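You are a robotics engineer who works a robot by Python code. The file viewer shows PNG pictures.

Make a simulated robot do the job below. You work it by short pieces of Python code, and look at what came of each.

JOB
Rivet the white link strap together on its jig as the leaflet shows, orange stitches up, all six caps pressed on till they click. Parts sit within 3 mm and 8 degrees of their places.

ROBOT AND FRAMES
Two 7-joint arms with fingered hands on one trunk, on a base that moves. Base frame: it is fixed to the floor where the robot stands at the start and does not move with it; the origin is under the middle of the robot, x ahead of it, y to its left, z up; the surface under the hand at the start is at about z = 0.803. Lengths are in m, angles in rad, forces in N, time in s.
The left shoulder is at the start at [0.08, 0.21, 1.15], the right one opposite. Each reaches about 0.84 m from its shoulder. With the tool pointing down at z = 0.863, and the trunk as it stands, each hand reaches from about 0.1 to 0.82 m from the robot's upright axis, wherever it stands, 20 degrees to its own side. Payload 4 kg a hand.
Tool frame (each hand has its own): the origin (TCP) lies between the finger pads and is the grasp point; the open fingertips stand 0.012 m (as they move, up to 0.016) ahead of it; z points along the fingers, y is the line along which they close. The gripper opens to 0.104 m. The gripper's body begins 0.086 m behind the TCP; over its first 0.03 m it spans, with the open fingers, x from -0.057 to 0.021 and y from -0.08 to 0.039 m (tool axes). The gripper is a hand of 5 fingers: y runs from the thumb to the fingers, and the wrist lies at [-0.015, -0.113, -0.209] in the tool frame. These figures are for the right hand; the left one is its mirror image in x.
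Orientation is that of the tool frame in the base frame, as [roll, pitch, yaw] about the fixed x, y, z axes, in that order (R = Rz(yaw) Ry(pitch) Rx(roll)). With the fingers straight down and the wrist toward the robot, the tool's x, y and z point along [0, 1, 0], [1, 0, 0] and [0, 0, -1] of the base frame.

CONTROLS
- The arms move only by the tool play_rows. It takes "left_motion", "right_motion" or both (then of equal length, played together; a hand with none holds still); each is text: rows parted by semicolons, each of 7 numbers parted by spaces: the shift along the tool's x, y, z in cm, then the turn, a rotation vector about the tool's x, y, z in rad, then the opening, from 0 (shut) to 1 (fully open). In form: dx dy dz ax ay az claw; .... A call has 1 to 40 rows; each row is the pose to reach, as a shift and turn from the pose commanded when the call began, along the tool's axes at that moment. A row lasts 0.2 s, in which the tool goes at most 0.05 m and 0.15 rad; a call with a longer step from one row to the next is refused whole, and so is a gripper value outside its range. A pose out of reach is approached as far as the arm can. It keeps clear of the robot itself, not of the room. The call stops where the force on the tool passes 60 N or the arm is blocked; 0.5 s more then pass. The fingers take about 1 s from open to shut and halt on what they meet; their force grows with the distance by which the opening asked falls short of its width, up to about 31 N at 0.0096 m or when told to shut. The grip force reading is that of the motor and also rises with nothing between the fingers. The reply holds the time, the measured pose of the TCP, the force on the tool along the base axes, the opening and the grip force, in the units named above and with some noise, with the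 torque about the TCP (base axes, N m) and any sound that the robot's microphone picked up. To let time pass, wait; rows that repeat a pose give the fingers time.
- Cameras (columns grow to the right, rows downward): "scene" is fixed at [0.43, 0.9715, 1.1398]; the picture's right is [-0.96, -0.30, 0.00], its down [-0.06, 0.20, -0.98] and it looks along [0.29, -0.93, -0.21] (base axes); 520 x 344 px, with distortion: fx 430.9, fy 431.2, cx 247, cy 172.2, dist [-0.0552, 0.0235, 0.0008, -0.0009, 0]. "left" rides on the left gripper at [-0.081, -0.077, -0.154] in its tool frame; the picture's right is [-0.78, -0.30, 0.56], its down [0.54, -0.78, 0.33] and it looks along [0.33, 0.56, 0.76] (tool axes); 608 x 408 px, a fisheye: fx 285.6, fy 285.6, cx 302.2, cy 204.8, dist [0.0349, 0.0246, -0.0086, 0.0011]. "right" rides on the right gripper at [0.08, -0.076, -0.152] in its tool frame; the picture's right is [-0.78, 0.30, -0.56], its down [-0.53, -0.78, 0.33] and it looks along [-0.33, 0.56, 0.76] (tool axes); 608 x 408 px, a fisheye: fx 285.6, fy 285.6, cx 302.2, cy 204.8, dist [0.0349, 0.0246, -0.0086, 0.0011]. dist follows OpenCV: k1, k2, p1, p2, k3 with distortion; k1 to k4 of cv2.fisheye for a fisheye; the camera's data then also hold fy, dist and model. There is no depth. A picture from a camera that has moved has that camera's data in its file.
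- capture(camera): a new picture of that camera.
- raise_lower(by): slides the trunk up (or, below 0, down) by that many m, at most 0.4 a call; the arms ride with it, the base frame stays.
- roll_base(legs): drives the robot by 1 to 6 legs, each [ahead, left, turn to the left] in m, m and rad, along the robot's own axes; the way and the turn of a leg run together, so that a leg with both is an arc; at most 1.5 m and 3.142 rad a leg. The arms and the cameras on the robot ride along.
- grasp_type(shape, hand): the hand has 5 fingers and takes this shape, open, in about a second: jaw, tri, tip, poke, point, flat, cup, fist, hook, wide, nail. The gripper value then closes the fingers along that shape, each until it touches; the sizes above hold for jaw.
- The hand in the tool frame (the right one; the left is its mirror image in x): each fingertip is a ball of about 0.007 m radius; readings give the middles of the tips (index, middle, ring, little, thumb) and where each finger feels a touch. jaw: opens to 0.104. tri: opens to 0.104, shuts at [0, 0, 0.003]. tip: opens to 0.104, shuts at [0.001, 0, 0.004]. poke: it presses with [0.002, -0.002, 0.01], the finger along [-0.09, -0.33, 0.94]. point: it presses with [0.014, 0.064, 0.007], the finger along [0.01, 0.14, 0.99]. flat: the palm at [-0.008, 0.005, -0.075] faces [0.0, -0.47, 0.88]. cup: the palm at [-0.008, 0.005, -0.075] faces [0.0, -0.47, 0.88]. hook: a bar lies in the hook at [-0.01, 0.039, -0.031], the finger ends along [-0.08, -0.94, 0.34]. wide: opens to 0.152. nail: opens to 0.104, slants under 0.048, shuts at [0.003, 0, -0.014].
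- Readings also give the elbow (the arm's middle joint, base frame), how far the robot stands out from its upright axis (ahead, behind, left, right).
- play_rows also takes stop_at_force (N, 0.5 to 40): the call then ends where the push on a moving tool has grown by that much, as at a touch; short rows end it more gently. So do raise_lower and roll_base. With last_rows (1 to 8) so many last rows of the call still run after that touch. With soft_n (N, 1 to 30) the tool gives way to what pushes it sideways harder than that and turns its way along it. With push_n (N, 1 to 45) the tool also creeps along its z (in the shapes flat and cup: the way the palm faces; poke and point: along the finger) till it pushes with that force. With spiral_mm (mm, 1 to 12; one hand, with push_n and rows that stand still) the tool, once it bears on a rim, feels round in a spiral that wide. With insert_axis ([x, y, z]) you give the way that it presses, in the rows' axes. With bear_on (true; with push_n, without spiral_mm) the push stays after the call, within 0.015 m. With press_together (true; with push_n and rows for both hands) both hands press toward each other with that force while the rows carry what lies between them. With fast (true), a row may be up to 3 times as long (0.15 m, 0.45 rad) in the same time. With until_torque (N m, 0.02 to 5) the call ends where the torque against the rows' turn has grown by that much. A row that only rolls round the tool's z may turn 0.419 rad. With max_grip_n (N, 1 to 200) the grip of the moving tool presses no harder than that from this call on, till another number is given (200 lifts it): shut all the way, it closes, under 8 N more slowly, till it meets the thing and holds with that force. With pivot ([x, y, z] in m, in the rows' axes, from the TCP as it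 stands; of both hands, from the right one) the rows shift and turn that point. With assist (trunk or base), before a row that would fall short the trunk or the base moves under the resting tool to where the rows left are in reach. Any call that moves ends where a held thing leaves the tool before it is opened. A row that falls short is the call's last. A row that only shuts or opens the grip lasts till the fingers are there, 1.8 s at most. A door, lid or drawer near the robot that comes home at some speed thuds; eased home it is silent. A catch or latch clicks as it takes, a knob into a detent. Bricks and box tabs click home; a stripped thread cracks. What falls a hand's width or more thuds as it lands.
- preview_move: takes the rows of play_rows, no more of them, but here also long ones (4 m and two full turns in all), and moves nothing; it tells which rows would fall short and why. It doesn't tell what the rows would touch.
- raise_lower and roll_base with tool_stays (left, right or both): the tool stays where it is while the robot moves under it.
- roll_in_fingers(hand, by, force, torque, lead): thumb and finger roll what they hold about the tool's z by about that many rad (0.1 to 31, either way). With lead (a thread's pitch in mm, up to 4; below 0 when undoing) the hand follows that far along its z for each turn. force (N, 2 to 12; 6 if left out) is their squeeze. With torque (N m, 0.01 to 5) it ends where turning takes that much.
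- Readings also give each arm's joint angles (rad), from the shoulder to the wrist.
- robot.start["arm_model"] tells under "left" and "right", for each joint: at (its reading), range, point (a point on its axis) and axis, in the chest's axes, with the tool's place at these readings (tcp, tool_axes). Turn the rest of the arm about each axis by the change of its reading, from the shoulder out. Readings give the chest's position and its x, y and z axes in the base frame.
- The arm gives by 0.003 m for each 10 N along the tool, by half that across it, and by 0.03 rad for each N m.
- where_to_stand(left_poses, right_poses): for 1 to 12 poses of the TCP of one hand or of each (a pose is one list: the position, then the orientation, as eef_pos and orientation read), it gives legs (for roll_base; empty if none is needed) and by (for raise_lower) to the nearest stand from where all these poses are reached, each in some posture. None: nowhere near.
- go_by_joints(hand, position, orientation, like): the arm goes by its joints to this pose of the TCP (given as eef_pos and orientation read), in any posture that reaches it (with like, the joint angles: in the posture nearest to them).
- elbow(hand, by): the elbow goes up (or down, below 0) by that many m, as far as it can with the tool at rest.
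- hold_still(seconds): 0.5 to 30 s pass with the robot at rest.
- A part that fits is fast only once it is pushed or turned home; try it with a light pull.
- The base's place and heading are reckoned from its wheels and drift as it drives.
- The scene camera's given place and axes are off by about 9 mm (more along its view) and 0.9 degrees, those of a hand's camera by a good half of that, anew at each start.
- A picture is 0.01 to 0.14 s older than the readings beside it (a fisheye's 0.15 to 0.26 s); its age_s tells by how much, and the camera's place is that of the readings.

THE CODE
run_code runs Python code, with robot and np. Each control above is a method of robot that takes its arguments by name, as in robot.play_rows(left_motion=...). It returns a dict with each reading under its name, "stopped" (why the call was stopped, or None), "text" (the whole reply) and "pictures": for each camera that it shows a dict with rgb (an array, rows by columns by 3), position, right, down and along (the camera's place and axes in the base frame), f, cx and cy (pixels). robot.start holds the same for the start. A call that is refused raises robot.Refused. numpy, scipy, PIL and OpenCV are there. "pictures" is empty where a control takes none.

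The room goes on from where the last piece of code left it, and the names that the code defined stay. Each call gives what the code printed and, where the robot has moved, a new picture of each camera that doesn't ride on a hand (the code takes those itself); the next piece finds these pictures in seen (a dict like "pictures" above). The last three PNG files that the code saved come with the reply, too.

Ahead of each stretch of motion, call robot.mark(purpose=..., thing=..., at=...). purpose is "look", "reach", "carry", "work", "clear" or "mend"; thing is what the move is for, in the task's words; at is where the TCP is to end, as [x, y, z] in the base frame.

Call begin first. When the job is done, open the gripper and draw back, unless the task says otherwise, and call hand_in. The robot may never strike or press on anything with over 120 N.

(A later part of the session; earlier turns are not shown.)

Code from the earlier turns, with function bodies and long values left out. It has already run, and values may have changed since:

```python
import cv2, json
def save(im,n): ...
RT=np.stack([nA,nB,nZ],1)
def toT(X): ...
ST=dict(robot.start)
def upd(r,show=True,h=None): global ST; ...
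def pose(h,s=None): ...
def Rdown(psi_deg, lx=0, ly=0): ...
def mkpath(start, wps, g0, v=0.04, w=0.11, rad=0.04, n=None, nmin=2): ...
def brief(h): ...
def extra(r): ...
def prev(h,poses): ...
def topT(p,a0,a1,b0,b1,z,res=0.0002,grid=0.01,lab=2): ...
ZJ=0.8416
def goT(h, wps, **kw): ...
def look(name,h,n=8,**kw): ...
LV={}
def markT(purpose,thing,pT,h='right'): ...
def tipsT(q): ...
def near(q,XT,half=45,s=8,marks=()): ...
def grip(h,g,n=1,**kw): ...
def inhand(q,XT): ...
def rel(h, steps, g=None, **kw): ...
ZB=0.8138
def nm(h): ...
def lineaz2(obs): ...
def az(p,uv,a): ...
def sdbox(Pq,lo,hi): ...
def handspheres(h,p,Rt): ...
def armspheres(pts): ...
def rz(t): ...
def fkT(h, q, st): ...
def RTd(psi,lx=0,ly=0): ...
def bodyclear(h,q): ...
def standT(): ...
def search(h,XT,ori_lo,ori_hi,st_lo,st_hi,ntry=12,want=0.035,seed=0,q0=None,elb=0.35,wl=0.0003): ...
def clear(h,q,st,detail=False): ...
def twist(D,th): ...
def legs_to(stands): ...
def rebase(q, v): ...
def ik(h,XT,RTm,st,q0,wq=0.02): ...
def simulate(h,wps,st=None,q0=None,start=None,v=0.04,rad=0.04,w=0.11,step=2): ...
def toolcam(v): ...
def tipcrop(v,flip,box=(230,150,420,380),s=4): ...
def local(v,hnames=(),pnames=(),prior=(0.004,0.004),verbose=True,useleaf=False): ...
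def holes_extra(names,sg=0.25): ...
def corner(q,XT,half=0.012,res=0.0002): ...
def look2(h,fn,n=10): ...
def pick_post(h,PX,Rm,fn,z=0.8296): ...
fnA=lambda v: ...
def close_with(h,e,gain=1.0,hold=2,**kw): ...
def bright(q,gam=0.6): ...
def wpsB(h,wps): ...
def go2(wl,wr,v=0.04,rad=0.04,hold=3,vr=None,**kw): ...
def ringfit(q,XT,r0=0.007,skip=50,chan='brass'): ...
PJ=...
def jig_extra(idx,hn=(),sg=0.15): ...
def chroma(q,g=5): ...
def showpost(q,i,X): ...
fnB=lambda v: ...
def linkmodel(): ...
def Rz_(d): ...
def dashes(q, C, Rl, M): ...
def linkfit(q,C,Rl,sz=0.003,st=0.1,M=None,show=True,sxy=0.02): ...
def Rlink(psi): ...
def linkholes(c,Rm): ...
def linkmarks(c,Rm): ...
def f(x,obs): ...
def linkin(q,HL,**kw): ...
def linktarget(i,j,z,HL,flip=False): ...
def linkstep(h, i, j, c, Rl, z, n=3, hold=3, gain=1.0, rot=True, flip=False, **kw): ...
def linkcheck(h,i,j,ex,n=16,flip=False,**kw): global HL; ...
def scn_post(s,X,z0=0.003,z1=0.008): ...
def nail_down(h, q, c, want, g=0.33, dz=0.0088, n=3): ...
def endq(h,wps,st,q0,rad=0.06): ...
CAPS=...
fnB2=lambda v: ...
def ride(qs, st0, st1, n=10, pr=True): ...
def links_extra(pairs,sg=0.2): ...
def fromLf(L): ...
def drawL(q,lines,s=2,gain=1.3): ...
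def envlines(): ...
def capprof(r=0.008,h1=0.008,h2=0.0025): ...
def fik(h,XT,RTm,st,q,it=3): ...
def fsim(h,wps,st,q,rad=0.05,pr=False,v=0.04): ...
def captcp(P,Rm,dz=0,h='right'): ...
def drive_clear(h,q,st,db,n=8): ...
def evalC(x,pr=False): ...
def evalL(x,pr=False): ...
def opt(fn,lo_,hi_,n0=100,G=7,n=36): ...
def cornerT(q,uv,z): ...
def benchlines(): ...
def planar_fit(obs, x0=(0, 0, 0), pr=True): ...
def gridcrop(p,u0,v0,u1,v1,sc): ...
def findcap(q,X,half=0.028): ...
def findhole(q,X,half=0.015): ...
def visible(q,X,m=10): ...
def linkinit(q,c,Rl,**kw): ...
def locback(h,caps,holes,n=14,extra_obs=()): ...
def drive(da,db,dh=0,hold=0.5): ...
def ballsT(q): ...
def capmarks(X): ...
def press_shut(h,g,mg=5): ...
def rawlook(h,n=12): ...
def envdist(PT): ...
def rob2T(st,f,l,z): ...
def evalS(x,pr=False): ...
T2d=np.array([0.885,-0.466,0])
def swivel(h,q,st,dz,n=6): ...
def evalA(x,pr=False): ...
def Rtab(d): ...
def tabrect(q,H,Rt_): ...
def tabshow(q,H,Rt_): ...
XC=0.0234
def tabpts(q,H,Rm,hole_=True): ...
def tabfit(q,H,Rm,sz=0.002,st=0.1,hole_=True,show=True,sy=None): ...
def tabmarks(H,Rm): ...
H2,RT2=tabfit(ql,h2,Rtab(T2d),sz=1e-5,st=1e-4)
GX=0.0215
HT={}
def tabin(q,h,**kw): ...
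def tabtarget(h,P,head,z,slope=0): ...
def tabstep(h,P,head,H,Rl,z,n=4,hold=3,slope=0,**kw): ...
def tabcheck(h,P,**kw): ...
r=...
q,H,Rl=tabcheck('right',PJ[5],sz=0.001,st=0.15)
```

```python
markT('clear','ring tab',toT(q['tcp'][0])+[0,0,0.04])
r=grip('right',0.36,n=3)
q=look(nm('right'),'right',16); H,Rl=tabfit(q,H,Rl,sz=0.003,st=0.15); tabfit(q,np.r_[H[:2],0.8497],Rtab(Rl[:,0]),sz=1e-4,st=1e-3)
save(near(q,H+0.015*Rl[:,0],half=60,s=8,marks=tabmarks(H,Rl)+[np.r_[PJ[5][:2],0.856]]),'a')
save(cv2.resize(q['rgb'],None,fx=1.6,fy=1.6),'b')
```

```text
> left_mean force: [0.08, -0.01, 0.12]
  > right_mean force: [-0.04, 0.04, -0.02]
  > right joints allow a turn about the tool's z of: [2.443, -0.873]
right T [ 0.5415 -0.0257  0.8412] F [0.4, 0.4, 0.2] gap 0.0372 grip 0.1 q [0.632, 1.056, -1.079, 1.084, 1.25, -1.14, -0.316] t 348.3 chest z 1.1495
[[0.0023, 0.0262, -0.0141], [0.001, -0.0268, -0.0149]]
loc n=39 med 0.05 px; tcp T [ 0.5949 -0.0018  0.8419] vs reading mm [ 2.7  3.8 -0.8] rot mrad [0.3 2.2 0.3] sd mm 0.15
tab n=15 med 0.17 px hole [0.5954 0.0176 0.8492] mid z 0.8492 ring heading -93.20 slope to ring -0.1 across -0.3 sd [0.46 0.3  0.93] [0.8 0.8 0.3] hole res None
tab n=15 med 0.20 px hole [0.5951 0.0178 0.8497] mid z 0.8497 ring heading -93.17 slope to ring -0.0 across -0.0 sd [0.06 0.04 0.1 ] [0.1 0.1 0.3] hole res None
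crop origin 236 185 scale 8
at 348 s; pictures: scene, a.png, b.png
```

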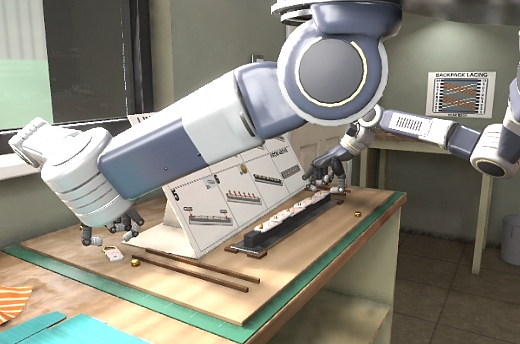

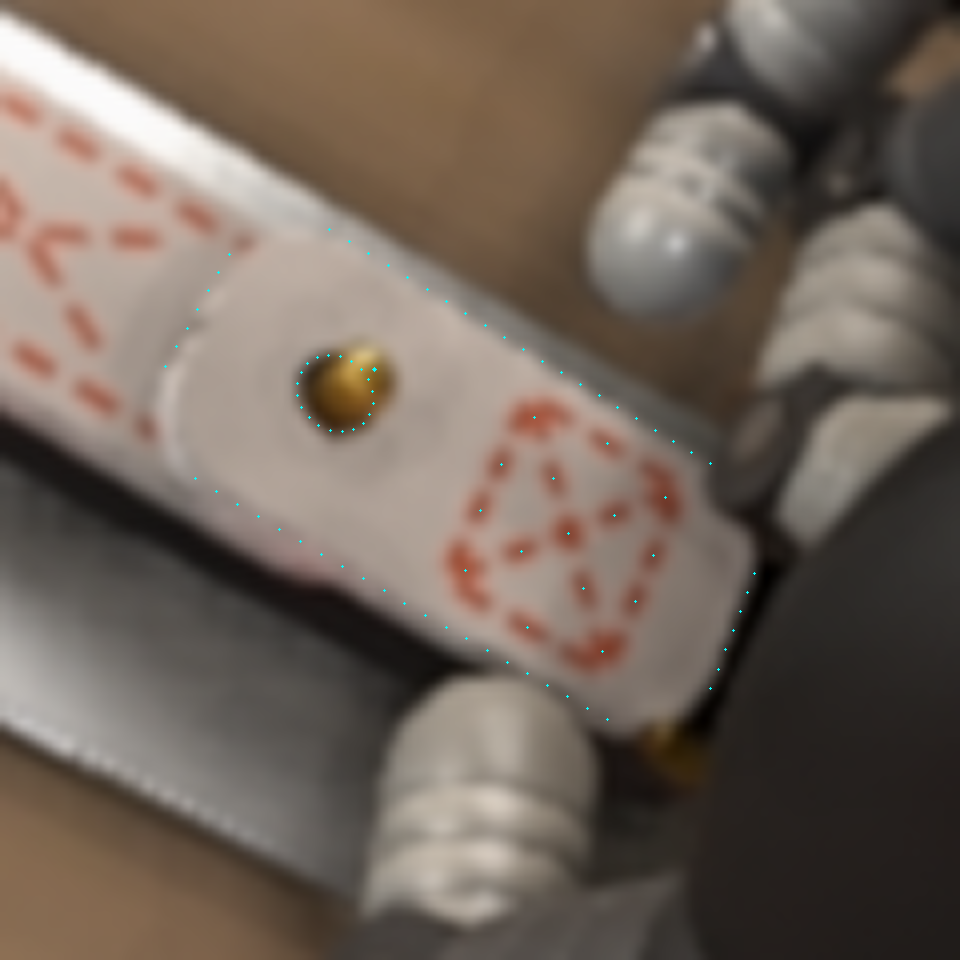

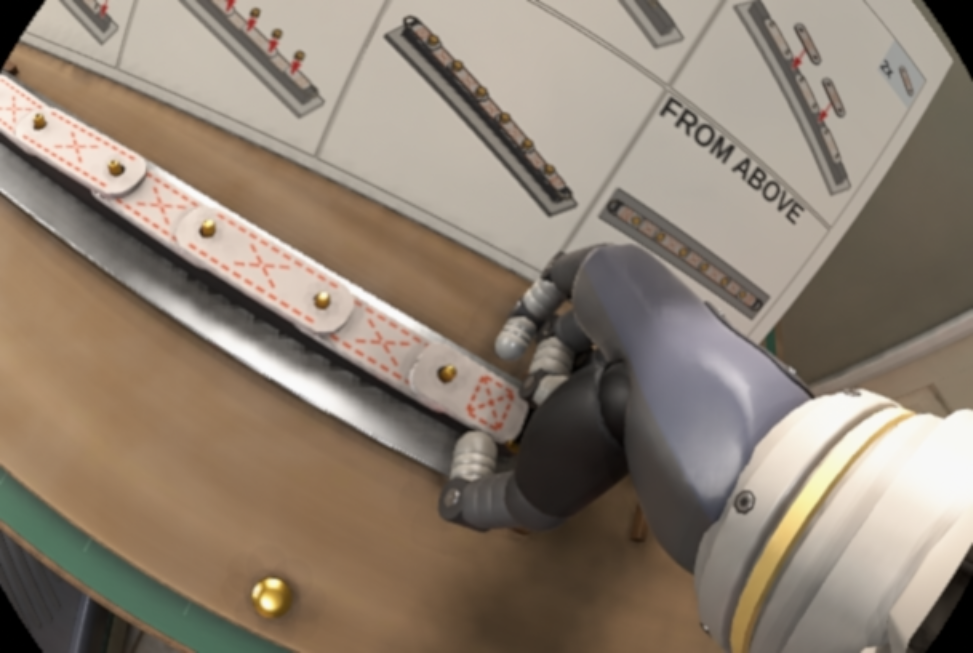

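```python
TABS={'6':(H,Rl)}; LV['tab6']=q
C1=findcap(q,CAPS['C1']); print(CAPS, C1)
pT=toT(q['tcp'][0]); Rc=Rdown(-5); t=captcp(C1,Rc,0.022); print(t)
w=[(pT+[0,0,0.04],None,0.36),(t+[0.02,-0.01,0.04],Rc,0.30),(t,Rc,0.28)]
print(fsim('right',w,standT(),np.array(ST['right_joint angles']),pr=3)[1:])
markT('reach','cap',t)
r=goT('right',w,hold=3)
qr=look(nm('right'),'right',16); C1=findcap(qr,C1); print(C1)
save(near(qr,C1,half=50,s=8,marks=capmarks(C1)),'a'); save(cv2.resize(qr['rgb'],None,fx=1.6,fy=1.6),'b')
```

```text
{'C1': array([0.48699248, 0.04115771, 0.8138    ]), 'C2': array([ 0.73  , -0.2385,  0.8138]), 'C3': array([0.74656873, 0.52606178, 0.8138    ]), 'C4': array([0.99420841, 0.44718871, 0.8138    ]), 'C5': array([ 0.66606447, -0.21157497,  0.8138    ]), 'C6': array([ 0.61007718, -0.21491811,  0.8138    ])} [0.48571965 0.04037261 0.8138    ]
[0.48603098 0.03934155 0.8289    ]
0 [ 0.593 -0.004  0.853] e 0.0000 body 0.114 0.083 hand8-panel (table 0.060) [ 0.63  1.07 -1.08  1.09  1.25 -1.15 -0.3 ] elb [0.19 0.01 1.  ]
3 [0.528 0.022 0.872] e 0.0000 body 0.124 0.146 hand8-panel (table 0.080) [ 0.87  0.99 -1.21  1.56  1.01 -1.23 -0.02] elb [0.13 0.01 0.98]
6 [0.486 0.039 0.829] e 0.0000 body 0.122 0.166 hand8-panel (table 0.037) [ 1.05  0.83 -1.36  1.73  0.85 -1.19  0.  ] elb [0.09 0.04 0.95]
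(np.float64(0.0828477507147367), np.float64(2.4536850270158374e-08), np.float64(0.11437324937115641), np.float64(0.7785363834689989))
  > left_mean force: [0.17, 0.09, -0.1]
  > right_mean force: [0.09, 0.0, 0.15]
  > right joints allow a turn about the tool's z of: [1.571, -2.967]
right T [0.4331 0.0164 0.8273] F [0.0, 0.1, 0.0] gap 0.0297 grip 0.1 q [1.063, 0.833, -1.349, 1.73, 0.857, -1.192, -0.017] t 350.6 chest z 1.1495
loc n=40 med 0.08 px; tcp T [0.487  0.0386 0.8283] vs reading mm [ 3.6  3.3 -0.5] rot mrad [-2.4  0.4 -1.7] sd mm 0.35
[0.4867065  0.03961545 0.8138    ]
crop origin 235 204 scale 8
at 351 s; pictures: scene, a.png, b.png
```

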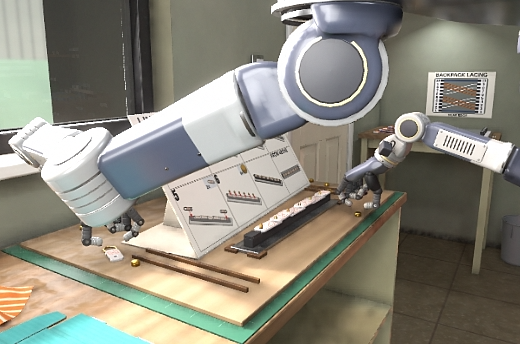

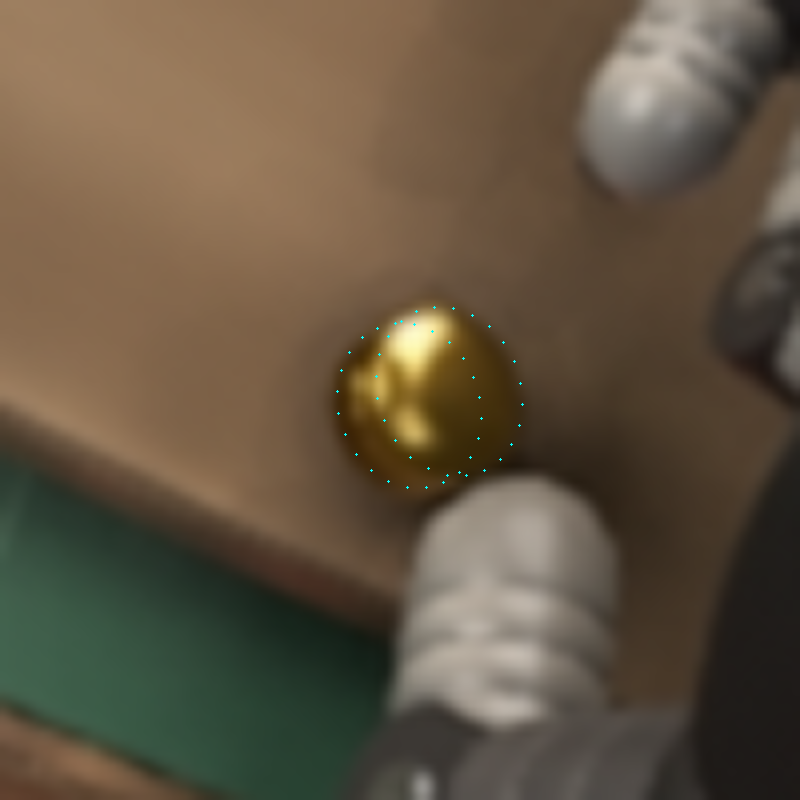

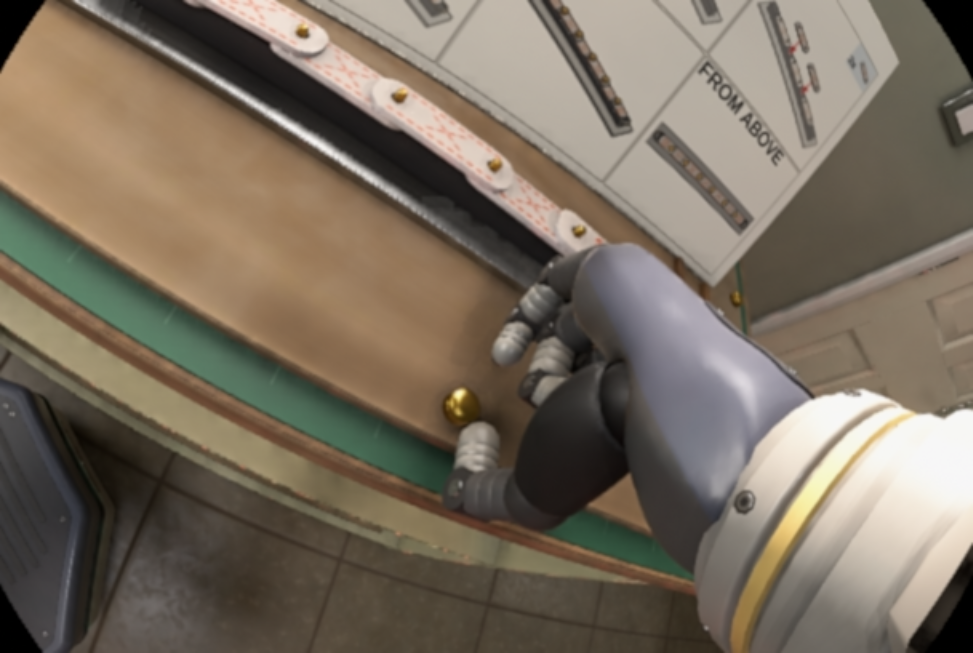

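```python
save(topT(qr,0.45,0.52,0.0,0.08,ZB,res=0.000125),'b')
ql=look(nm('left'),'left',12); H2,RT2=tabfit(ql,H2,RT2,sz=1e-5,st=1e-4)
c2=H2+GX*RT2[:,0]
markT('reach','ring tab',[c2[0],c2[1],0.807],'left')
r=nail_down('left',ql,c2,(0.0003,-0.0005),g=0.33,dz=0.009)
ql=look(nm('left'),'left',12); H2,RT2=tabfit(ql,H2,RT2,sz=1e-4,st=1e-3)
print('in hand',(inhand(ql,H2+GX*RT2[:,0])*1000).round(1),tipsT(ql).round(4))
save(near(ql,H2+0.02*T2d,half=60,s=7,marks=tabmarks(H2,RT2)),'a')
```

```text
few features 0
few features 0
tab n=16 med 0.16 px hole [0.8009 0.523  0.818 ] mid z 0.8180 ring heading -27.68 slope to ring 0.0 across -0.0 sd [0.03 0.04 0.01] [0.  0.  0.3] hole res 0.83
shift mm [ -1.1   1.6 -21.8]
  > left_touch: [[-0.005, 0.0198, -0.0057], -, -, -, -]
  > left joints allow a turn about the tool's z of: [0.524, -4.538]
left T [0.7734 0.4903 0.8057] F [0.4, -0.8, 0.2] gap 0.034 grip 0.1 q [0.871, 1.161, -1.096, 0.67, 1.59, -1.642, -1.756] t 351.7 chest z 1.1495
  > left_mean force: [-0.35, 0.13, 1.78]
  > left_touch: [[-0.0062, 0.0207, -0.0067], -, -, -, -]
  > right_mean force: [0.08, 0.01, -0.22]
  > left joints allow a turn about the tool's z of: [0.524, -3.316]
left T [0.7728 0.489  0.8056] F [0.0, -0.9, 3.6] gap 0.0346 grip 0.0 q [0.866, 1.159, -1.094, 0.661, 1.592, -1.641, -1.763] t 352.7 chest z 1.1483
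[[-0.0018, 0.0238, -0.0139], [-0.0005, -0.0247, -0.0155]]
few features 0
few features 0
tab n=15 med 0.18 px hole [0.8001 0.5216 0.818 ] mid z 0.8180 ring heading -27.84 slope to ring 0.0 across -0.0 sd [0.04 0.08 0.1 ] [0.1 0.1 0.3] hole res 0.98
in hand [  1.4  -0.5 -10.9] [[0.805  0.4916 0.8211]
 [0.8287 0.5339 0.8225]]
crop origin 236 199 scale 7
at 353 s; pictures: scene, b.png, a.png
```

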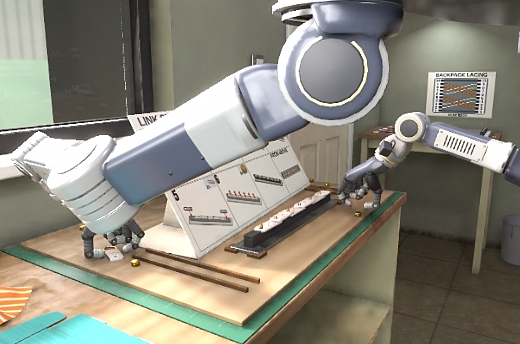

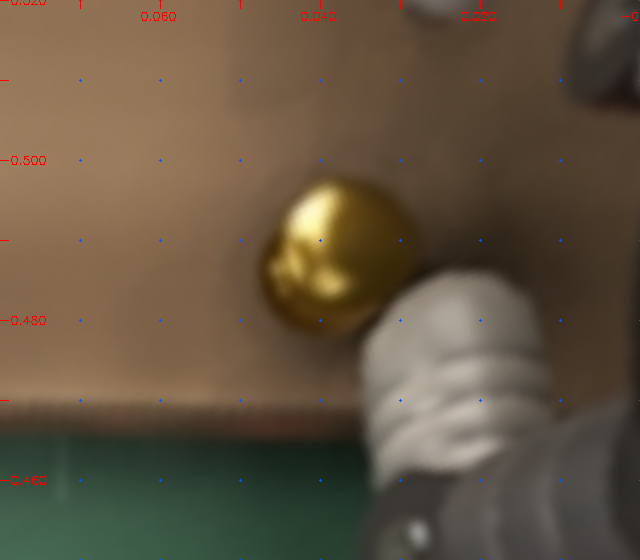

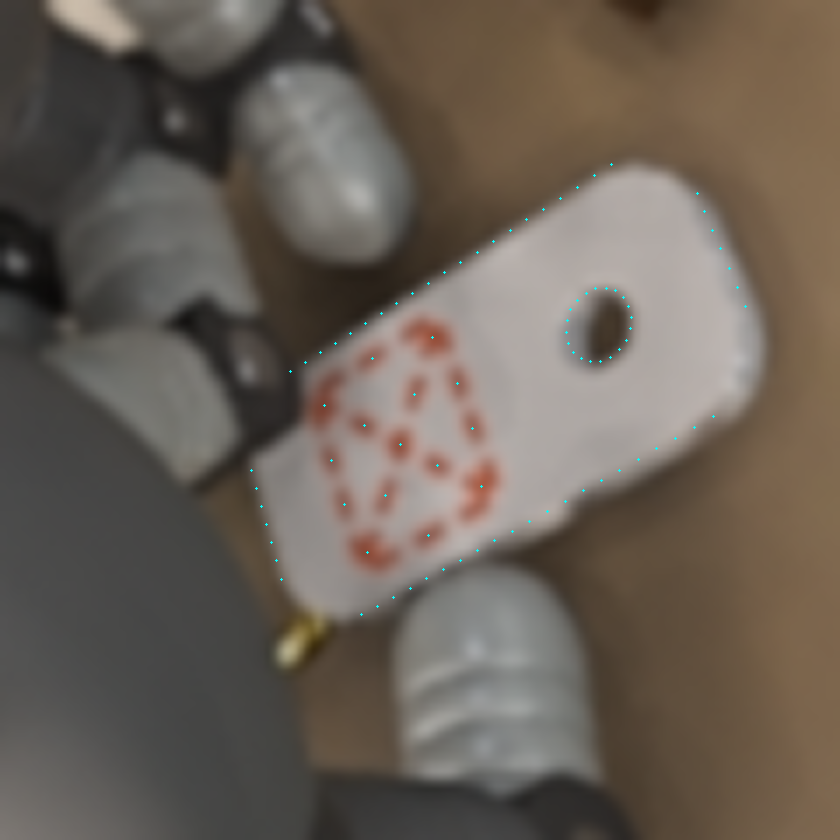

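```python
r=grip('left',0,n=2,push_n=3,max_grip_n=5)
markT('carry','ring tab',np.r_[PJ[0][:2],0.86]+[0,0.0215,0],'left')
r=rel('left',[(0,0,0.004),(0,0,0.011),(0,0,0.019),(0,0,0.027),(0,0,0.032),(0,0,0.032),(0,0,0.032)])
ql=look(nm('left'),'left',16)
p,Rt=ql['tcp']; mid=toT(p+Rt@np.array([0.003,-0.001,-0.0102])); 
rr=tabfit(ql,mid-XC*RT2[:,0],RT2,sz=0.001,st=0.2)
save(near(ql,mid,half=60,s=7,marks=tabmarks(*rr) if rr else ()),'a')
HT['left']=(inhand(ql,rr[0]),ql['tcp'][1].T@RT@rr[1]); tabin(ql,'left',sz=0.0007,st=0.1)
t,Rm=tabtarget('left',PJ[0],88.7,0.868,slope=2); print(t)
pT=toT(ql['tcp'][0]); st=standT()
w=[(pT+[-0.03,0.03,0.04],None,None),([0.63,0.53,0.89],Rdown(-50),None),(t+[-0.01,0.03,0.025],Rm,None),(t,Rm,None)]
print(fsim('left',w,st,np.array(ST['left_joint angles']),pr=2,rad=0.06)[1:])
```

```text
> left_mean force: [0.14, -0.23, 3.51]
  > left_touch: [[-0.0008, 0.0133, -0.0091], -, -, -, [-0.0008, -0.0145, -0.0091]]
  > right_mean force: [-0.33, -0.02, -0.26]
  > left joints allow a turn about the tool's z of: [0.524, -3.316]
left T [0.7745 0.4886 0.8047] F [0.5, 0.0, 4.7] gap 0.0212 grip 5.2 q [0.866, 1.161, -1.094, 0.663, 1.588, -1.639, -1.761] t 354.2 chest z 1.1483
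[[-0.0037, 0.0172, -0.0134], [-0.0029, -0.0193, -0.0148]]
  > left_mean force: [-0.46, -0.06, 0.42]
  > left_touch: [[0.0006, 0.0121, -0.0073], -, -, -, [0.0001, -0.0135, -0.0071]]
  > right_mean force: [0.33, 0.04, 0.03]
  > left joints allow a turn about the tool's z of: [0.698, -3.142]
left T [0.7733 0.4896 0.8352] F [-0.9, 0.2, 0.1] gap 0.0206 grip 5.4 q [0.888, 1.192, -1.07, 0.728, 1.592, -1.688, -1.696] t 355.8 chest z 1.1487
few features 0
few features 0
tab n=15 med 0.18 px hole [0.7994 0.5233 0.8445] mid z 0.8471 ring heading -27.48 slope to ring 6.4 across -0.7 sd [0.18 0.47 0.66] [0.7 0.8 0.4] hole res 1.2
crop origin 233 202 scale 7
tab n=15 med 0.18 px hole [0.7993 0.5233 0.8446] mid z 0.8471 ring heading -27.49 slope to ring 6.4 across -0.7 sd [0.15 0.39 0.54] [0.7 0.7 0.4] hole res 1.2
in hand: hole [-21.8  -1.   -7.8] mid [  1.5  -1.  -10.4] axis [ 0.994 -0.001 -0.113]
[0.60425257 0.33569381 0.85853701]
0 [0.813 0.518 0.845] e 0.0000 body 0.136 0.058 hand5-panel (table 0.053) [ 0.91  1.19 -1.07  0.77  1.59 -1.7  -1.68] elb [0.6  0.72 1.03]
2 [0.783 0.541 0.876] e 0.0000 body 0.142 0.049 hand5-panel (table 0.084) [ 1.07  1.16 -1.06  1.02  1.6  -1.75 -1.53] elb [0.58 0.76 1.02]
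4 [0.754 0.54  0.88 ] e 0.0000 body 0.143 0.039 hand6-panel (table 0.088) [ 1.21  1.06 -1.07  1.29  1.55 -1.67 -1.25] elb [0.54 0.78 1.  ]
6 [0.726 0.537 0.882] e 0.0000 body 0.139 0.036 hand6-panel (table 0.090) [ 1.34  0.96 -1.1   1.54  1.46 -1.6  -0.98] elb [0.51 0.79 0.97]
8 [0.697 0.535 0.884] e 0.0000 body 0.133 0.038 hand8-panel (table 0.076) [ 1.47  0.87 -1.14  1.76  1.34 -1.55 -0.73] elb [0.47 0.8  0.95]
10 [0.669 0.533 0.887] e 0.0000 body 0.124 0.047 hand8-panel (table 0.056) [ 1.59  0.77 -1.2   1.97  1.19 -1.54 -0.48] elb [0.44 0.8  0.93]
12 [0.641 0.529 0.889] e 0.0000 body 0.112 0.042 arm5-table (table 0.042) [ 1.68  0.67 -1.28  2.16  1.   -1.57 -0.24] elb [0.41 0.79 0.91]
14 [0.624 0.504 0.889] e 0.0000 body 0.104 0.030 arm5-table (table 0.030) [ 1.64  0.59 -1.37  2.28  0.74 -1.6   0.06] elb [0.41 0.77 0.9 ]
16 [0.615 0.463 0.887] e 0.0000 body 0.100 0.017 arm5-table (table 0.017) [ 1.41  0.54 -1.41  2.31  0.43 -1.67  0.43] elb [0.43 0.74 0.89]
18 [0.607 0.422 0.886] e 0.0000 body 0.095 0.016 arm5-table (table 0.016) [ 1.06  0.54 -1.36  2.27  0.18 -1.82  0.8 ] elb [0.47 0.7  0.89]
20 [0.598 0.381 0.884] e 0.0008 body 0.085 0.023 arm5-table (table 0.023) [ 0.69  0.59 -1.25  2.16  0.04 -1.98  1.13] elb [0.5  0.65 0.9 ]
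22 [0.602 0.341 0.863] e 0.0000 body 0.077 0.026 arm5-table (table 0.026) [ 0.51  0.61 -1.21  2.   -0.01 -1.95  1.28] elb [0.51 0.62 0.9 ]
23 [0.604 0.336 0.859] e 0.0000 body 0.077 0.026 arm5-table (table 0.026) [ 0.5   0.61 -1.21  1.97 -0.01 -1.94  1.29] elb [0.51 0.62 0.9 ]
(np.float64(0.015598681036598061), np.float64(0.012705146249003964), np.float64(0.07658467958153765), np.float64(0.030000000000000027))
at 356 s; pictures: scene, a.png
```

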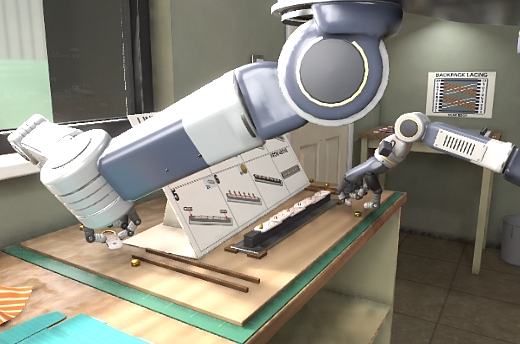

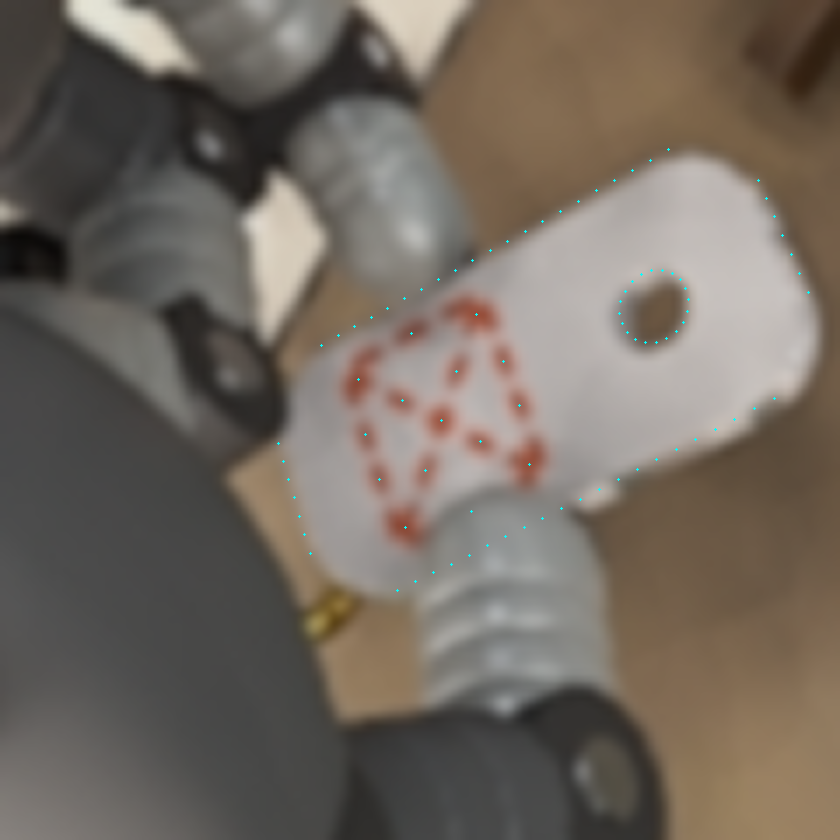

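```python
t,Rm=tabtarget('left',PJ[0],88.7,0.869,slope=-3)
w=[(pT+[-0.03,0.035,0.04],None,None),([0.63,0.535,0.89],Rdown(-50,0,-5),None),(t+[-0.01,0.03,0.022],Rm,None),(t,Rm,None)]
q0=np.array(ST['left_joint angles'])
for dz in (0,0.01,0.02,0.03,0.045):
    q1=swivel('left',q0,st,dz); o=fsim('left',w,st,q1,rad=0.06); print(dz,q1.round(2),np.round(o[1:],3),o[0].round(2))
q1=swivel('left',q0,st,0.035); fsim('left',w,st,q1,rad=0.06,pr=2);
print(prev('left',mkpath(pose('left'),wpsB('left',w),0,0.04,0.11,0.06)))
```

```text
0 [ 0.89  1.19 -1.07  0.73  1.59 -1.69 -1.7 ] [0.009 0.    0.078 0.095] [ 0.59  0.56 -1.24  2.02 -0.02 -1.85  1.3 ]
0.01 [ 0.9   1.22 -1.16  0.73  1.68 -1.65 -1.7 ] [0.027 0.    0.085 0.097] [ 0.63  0.62 -1.32  2.02  0.04 -1.85  1.37]
0.02 [ 0.92  1.25 -1.25  0.73  1.77 -1.62 -1.7 ] [0.042 0.    0.093 0.079] [ 0.66  0.71 -1.4   2.02  0.13 -1.84  1.46]
0.03 [ 0.92  1.28 -1.34  0.73  1.85 -1.59 -1.71] [0.042 0.    0.103 0.076] [ 0.68  0.82 -1.48  2.02  0.22 -1.82  1.57]
0.045 [ 0.93  1.33 -1.46  0.73  1.96 -1.55 -1.73] [0.042 0.    0.115 0.094] [ 0.68  0.99 -1.59  2.02  0.36 -1.77  1.74]
0 [0.813 0.518 0.845] e 0.0000 body 0.144 0.058 hand5-panel (table 0.053) [ 0.95  1.3  -1.38  0.76  1.89 -1.58 -1.7 ] elb [0.61 0.74 1.07]
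2 [0.784 0.545 0.875] e 0.0000 body 0.153 0.053 hand6-panel (table 0.083) [ 1.13  1.31 -1.37  1.    1.89 -1.6  -1.58] elb [0.58 0.78 1.07]
4 [0.755 0.545 0.879] e 0.0000 body 0.157 0.045 hand6-panel (table 0.087) [ 1.29  1.27 -1.39  1.26  1.86 -1.48 -1.3 ] elb [0.55 0.81 1.06]
6 [0.727 0.543 0.882] e 0.0000 body 0.159 0.042 hand6-panel (table 0.090) [ 1.43  1.24 -1.43  1.49  1.8  -1.35 -1.02] elb [0.51 0.84 1.05]
8 [0.698 0.54  0.884] e 0.0000 body 0.158 0.043 hand8-panel (table 0.092) [ 1.57  1.21 -1.48  1.71  1.7  -1.23 -0.74] elb [0.48 0.86 1.04]
10 [0.67  0.538 0.887] e 0.0000 body 0.156 0.050 hand8-panel (table 0.094) [ 1.69  1.21 -1.54  1.91  1.56 -1.14 -0.43] elb [0.45 0.87 1.04]
12 [0.642 0.534 0.889] e 0.0000 body 0.153 0.062 hand8-panel (table 0.097) [ 1.79  1.2  -1.6   2.09  1.37 -1.09 -0.09] elb [0.42 0.88 1.04]
14 [0.625 0.509 0.888] e 0.0000 body 0.153 0.058 hand8-panel (table 0.096) [ 1.75  1.17 -1.66  2.23  1.08 -1.1   0.35] elb [0.43 0.88 1.03]
16 [0.616 0.467 0.886] e 0.0000 body 0.151 0.054 hand8-panel (table 0.093) [ 1.54  1.07 -1.68  2.3   0.75 -1.28  0.82] elb [0.48 0.84 1.01]
18 [0.607 0.424 0.883] e 0.0000 body 0.130 0.060 hand8-panel (table 0.091) [ 1.24  0.97 -1.65  2.29  0.49 -1.54  1.2 ] elb [0.53 0.78 0.98]
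20 [0.598 0.382 0.881] e 0.0000 body 0.121 0.067 hand8-panel (table 0.088) [ 0.9   0.9  -1.56  2.2   0.34 -1.8   1.5 ] elb [0.56 0.71 0.96]
22 [0.602 0.341 0.862] e 0.0000 body 0.108 0.056 hand8-panel (table 0.069) [ 0.7   0.87 -1.52  2.05  0.27 -1.82  1.62] elb [0.57 0.66 0.96]
23 [0.604 0.335 0.858] e 0.0000 body 0.107 0.053 hand8-panel (table 0.064) [ 0.68  0.87 -1.52  2.02  0.27 -1.81  1.63] elb [0.57 0.66 0.96]
every row is in reach
left fingertips at the last pose, as now bent (base frame): [[0.633, 0.168, 0.871], [0.621, 0.192, 0.91], [0.622, 0.209, 0.916], [0.625, 0.221, 0.918], [0.599, 0.179, 0.872]]
at 356 s; pictures: scene
```

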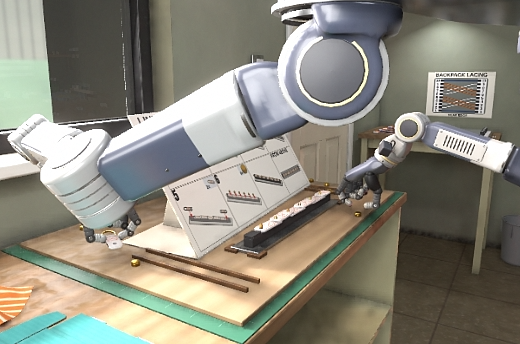

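```python
print(toT(np.array([0.43,0.9715,1.14])))
markT('carry','ring tab',t,'left')
r=robot.elbow(hand='left',by=0.032); upd(r,False); extra(r); brief('left')
o=fsim('left',w,standT(),np.array(ST['left_joint angles']),rad=0.06); print(np.round(o[1:],3))
assert o[1]>0.03
r=goT('left',w,hold=3,rad=0.06)
q,H,Rl=tabcheck('left',PJ[0],sz=0.001,st=0.1)
```

```text
[0.18585249 1.04602634 1.14      ]
  > left_touch: [[0.0004, 0.0127, -0.0081], -, -, -, [0.0012, -0.0146, -0.0066]]
left T [0.7739 0.4903 0.8351] F [0.3, 0.2, 0.2] gap 0.0206 grip 4.7 q [0.92, 1.272, -1.311, 0.721, 1.82, -1.604, -1.712] t 356.9 chest z 1.1485
[0.042 0.    0.1   0.076]
  > left_mean force: [-0.12, 0.15, -0.07]
  > left_touch: [[0.0006, 0.0118, -0.008], -, -, -, [0.001, -0.0132, -0.0073]]
  > right_mean force: [0.07, -0.35, 0.03]
  > left joints allow a turn about the tool's z of: [4.538, -0.175]
left T [0.5583 0.3154 0.8577] F [0.2, 0.8, 0.2] gap 0.0205 grip 5.3 q [0.677, 0.784, -1.452, 2.033, 0.188, -1.836, 1.531] t 362.9 chest z 1.1488
loc n=32 med 0.08 px; tcp T [0.6053 0.3347 0.8586] vs reading mm [ 0.2 -1.  -0.7] rot mrad [2.9 0.1 2.8] sd mm 0.15
tab n=15 med 0.24 px hole [0.6041 0.3146 0.8679] mid z 0.8679 ring heading 88.53 slope to ring 0.1 across -0.6 sd [0.34 0.26 0.73] [0.8 0.8 0.4] hole res 0.59
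in hand: hole [-21.4  -0.9  -5.9] mid [ 1.7 -0.8 -9.8] axis [ 0.986  0.001 -0.166]
hole minus post mm [ 1.190e+00 -2.000e-02  2.626e+01]
crop origin 246 196 scale 8
at 363 s; pictures: scene, a.png
```

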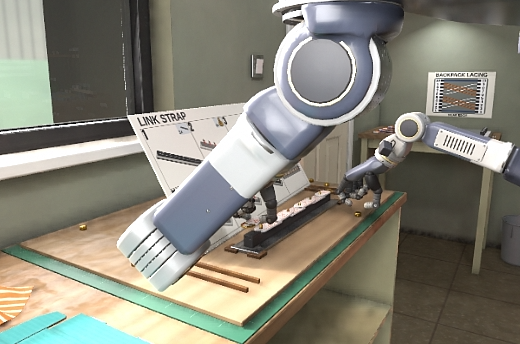

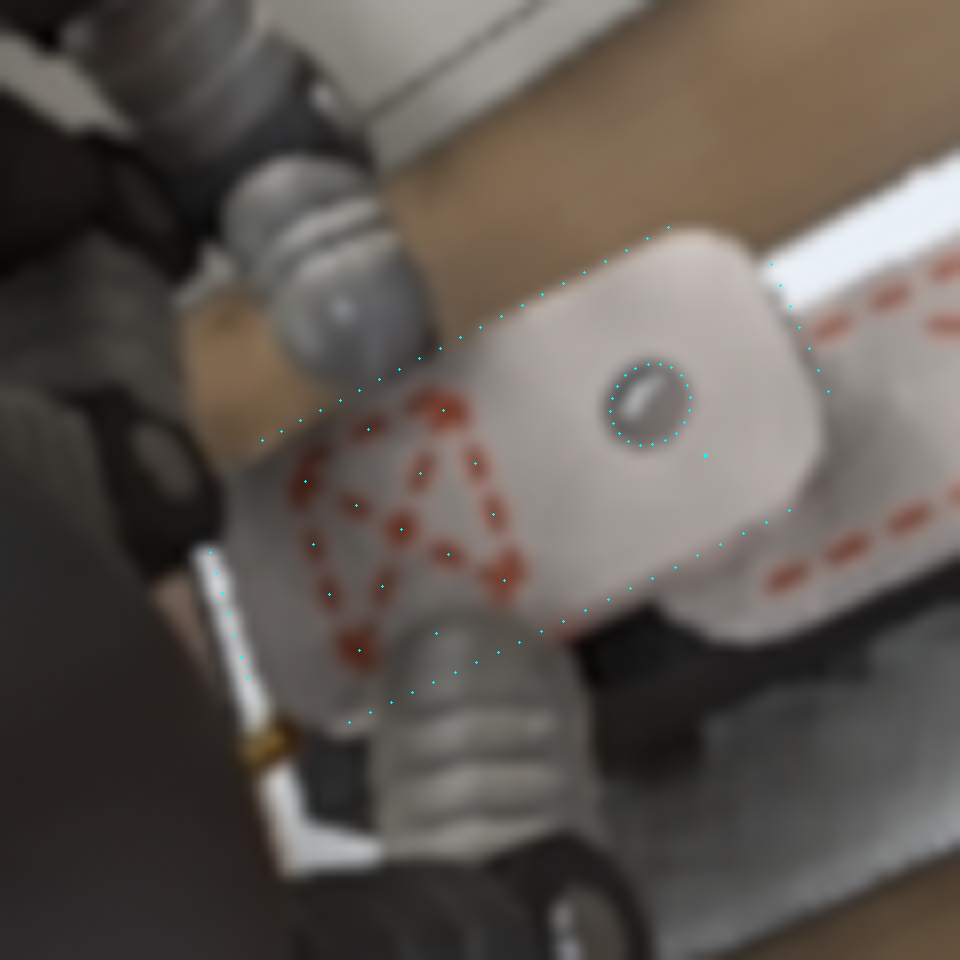

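```python
P1=np.array([0.6031,0.3147,ZJ])
r=tabstep('left',P1,88.7,H,Rl,0.8590,n=3,slope=0,stop_at_force=3); print(r['stopped'])
q,H,Rl=tabcheck('left',P1,sz=0.001,st=0.1)
```

```text
> left_mean force: [-0.03, -0.05, -0.08]
  > left_touch: [[0.001, 0.0121, -0.0083], -, -, -, [0.0011, -0.0145, -0.0069]]
  > right_mean force: [-0.37, 0.15, -0.08]
  > left joints allow a turn about the tool's z of: [4.538, -1.222]
left T [0.5566 0.3155 0.8481] F [-0.1, -0.1, 0.1] gap 0.0205 grip 5.1 q [0.7, 0.775, -1.485, 2.025, 0.185, -1.806, 1.545] t 364.3 chest z 1.1484
None
loc n=31 med 0.07 px; tcp T [0.6041 0.3362 0.8483] vs reading mm [ 0.7  0.4 -1.3] rot mrad [0.8 1.8 2.9] sd mm 0.16
tab n=15 med 0.27 px hole [0.6031 0.3162 0.8574] mid z 0.8574 ring heading 88.53 slope to ring 0.1 across -0.2 sd [0.32 0.25 0.7 ] [0.9 0.9 0.4] hole res 0.51
in hand: hole [-21.2  -0.7  -5.5] mid [ 1.9 -0.7 -9.5] axis [ 0.985  0.001 -0.169]
hole minus post mm [ 0.03  1.53 15.75]
crop origin 246 196 scale 8
at 364 s; pictures: scene, a.png
```

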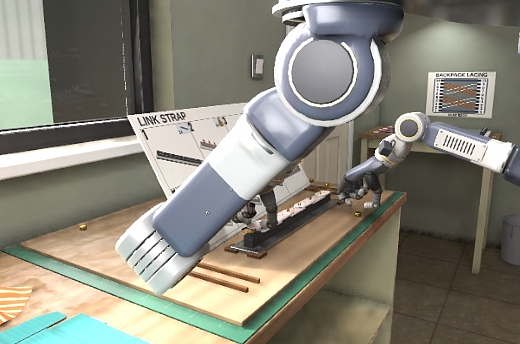

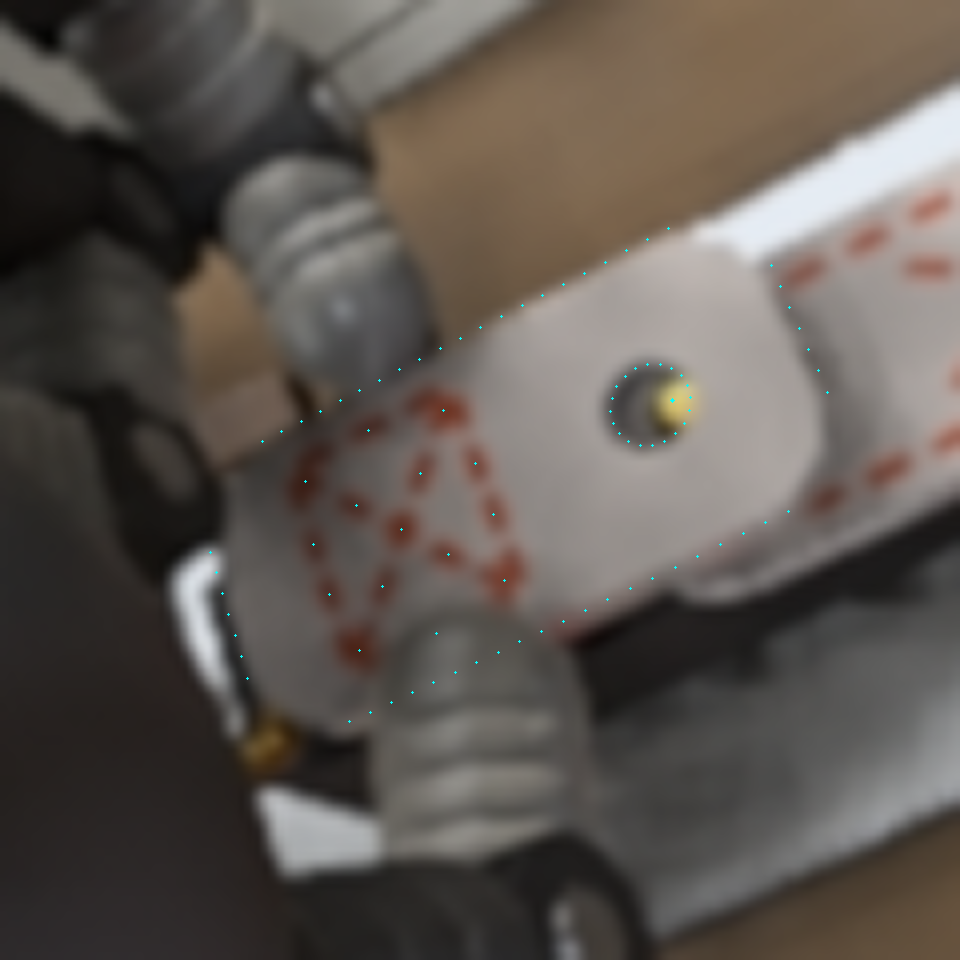

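```python
r=rel('left',[(0,-0.0010,0),(0,-0.0016,-0.0003),(0,-0.0016,-0.0018),(0,-0.0016,-0.0035),(0,-0.0016,-0.0048),(0,-0.0016,-0.0048),(0,-0.0016,-0.0048)],stop_at_force=3); print(r['stopped'])
q,H,Rl=tabcheck('left',P1,sz=0.001,st=0.15)
```

```text
> left_mean force: [-0.43, 0.21, -0.43]
  > left_touch: [[0.0006, 0.012, -0.0083], -, -, -, [0.0011, -0.0138, -0.0066]]
  > right_mean force: [0.23, 0.23, 0.03]
  > left joints allow a turn about the tool's z of: [1.396, -1.222]
left T [0.5561 0.3144 0.8432] F [-0.7, -0.4, -0.3] gap 0.0205 grip 4.7 q [0.703, 0.766, -1.499, 2.014, 0.171, -1.792, 1.548] t 365.9 chest z 1.1484
None
loc n=30 med 0.09 px; tcp T [0.6039 0.3343 0.8434] vs reading mm [ 0.9 -0.4 -1.3] rot mrad [3.  1.1 1.7] sd mm 0.16
tab n=14 med 0.23 px hole [0.6029 0.3143 0.8523] mid z 0.8526 ring heading 88.71 slope to ring 0.7 across 0.2 sd [0.33 0.26 0.73] [0.9 0.9 0.4] hole res None
in hand: hole [-21.3  -0.7  -5.4] mid [ 1.8 -0.7 -9.6] axis [ 0.983 -0.003 -0.18 ]
hole minus post mm [-0.18 -0.39 10.72]
crop origin 246 196 scale 8
at 366 s; pictures: scene, a.png
```

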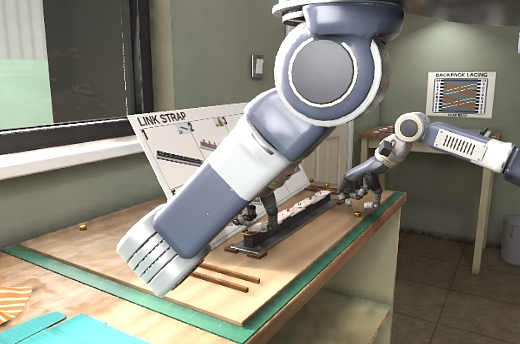

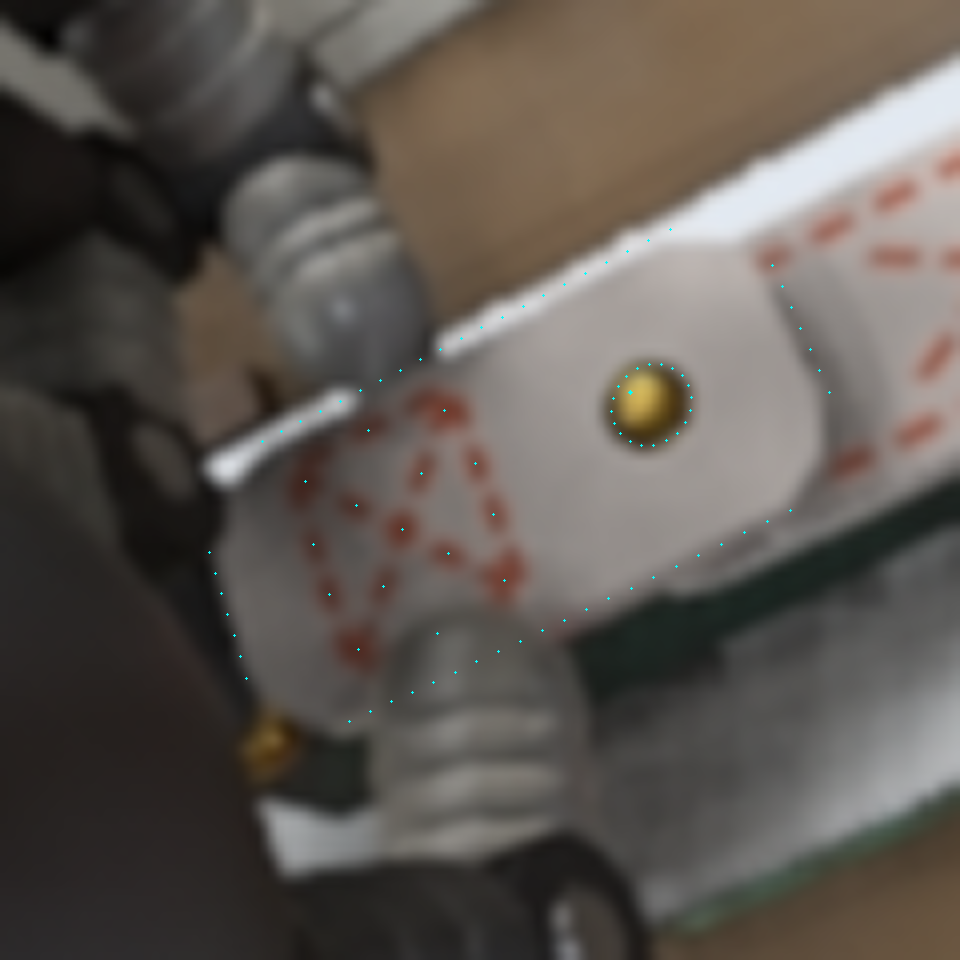

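```python
r=rel('left',[(0,0,-0.0013),(0,0,-0.0026),(0,0,-0.0026)],stop_at_force=3); print(r['stopped'])
markT('clear','ring tab',toT(q['tcp'][0])+[0,0,0.04],'left')
r=grip('left',0.36,n=3)
q=look(nm('left'),'left',16); H,Rl=tabfit(q,H-[0,0,0.0026],Rl,sz=0.003,st=0.15); tabfit(q,np.r_[H[:2],0.8497],Rtab(Rl[:,0]),sz=1e-4,st=1e-3)
save(near(q,H+0.015*Rl[:,0],half=60,s=8,marks=tabmarks(H,Rl)+[np.r_[PJ[0][:2],0.856]]),'a')
save(cv2.resize(q['rgb'],None,fx=1.6,fy=1.6),'b')
```

```text
> left_touch: [[0.0006, 0.0119, -0.0079], -, -, -, [0.0014, -0.0137, -0.0071]]
  > left joints allow a turn about the tool's z of: [1.396, -0.349]
left T [0.556  0.3136 0.8406] F [0.3, 0.0, 0.3] gap 0.0205 grip 5.2 q [0.709, 0.759, -1.508, 2.009, 0.164, -1.784, 1.548] t 366.7 chest z 1.1484
None
  > left_mean force: [0.07, -0.17, -0.17]
  > right_mean force: [0.3, 0.06, -0.03]
  > left joints allow a turn about the tool's z of: [1.396, -0.349]
left T [0.5557 0.3137 0.8406] F [-0.2, 0.1, -0.3] gap 0.0366 grip 0.1 q [0.709, 0.759, -1.508, 2.011, 0.164, -1.784, 1.548] t 368.3 chest z 1.1484
[[-0.0021, 0.026, -0.0124], [-0.0015, -0.0271, -0.0154]]
loc n=29 med 0.08 px; tcp T [0.6041 0.3345 0.8404] vs reading mm [ 1.5  0.5 -1.7] rot mrad [ 0.8 -0.7  3.7] sd mm 0.19
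tab n=15 med 0.19 px hole [0.6029 0.3145 0.849 ] mid z 0.8489 ring heading 88.64 slope to ring -0.4 across -0.3 sd [0.36 0.29 0.8 ] [0.8 0.8 0.3] hole res None
tab n=15 med 0.16 px hole [0.6025 0.3142 0.8497] mid z 0.8497 ring heading 88.77 slope to ring -0.0 across 0.0 sd [0.05 0.05 0.1 ] [0.1 0.1 0.2] hole res None
crop origin 247 196 scale 8
at 368 s; pictures: scene, a.png, b.png
```

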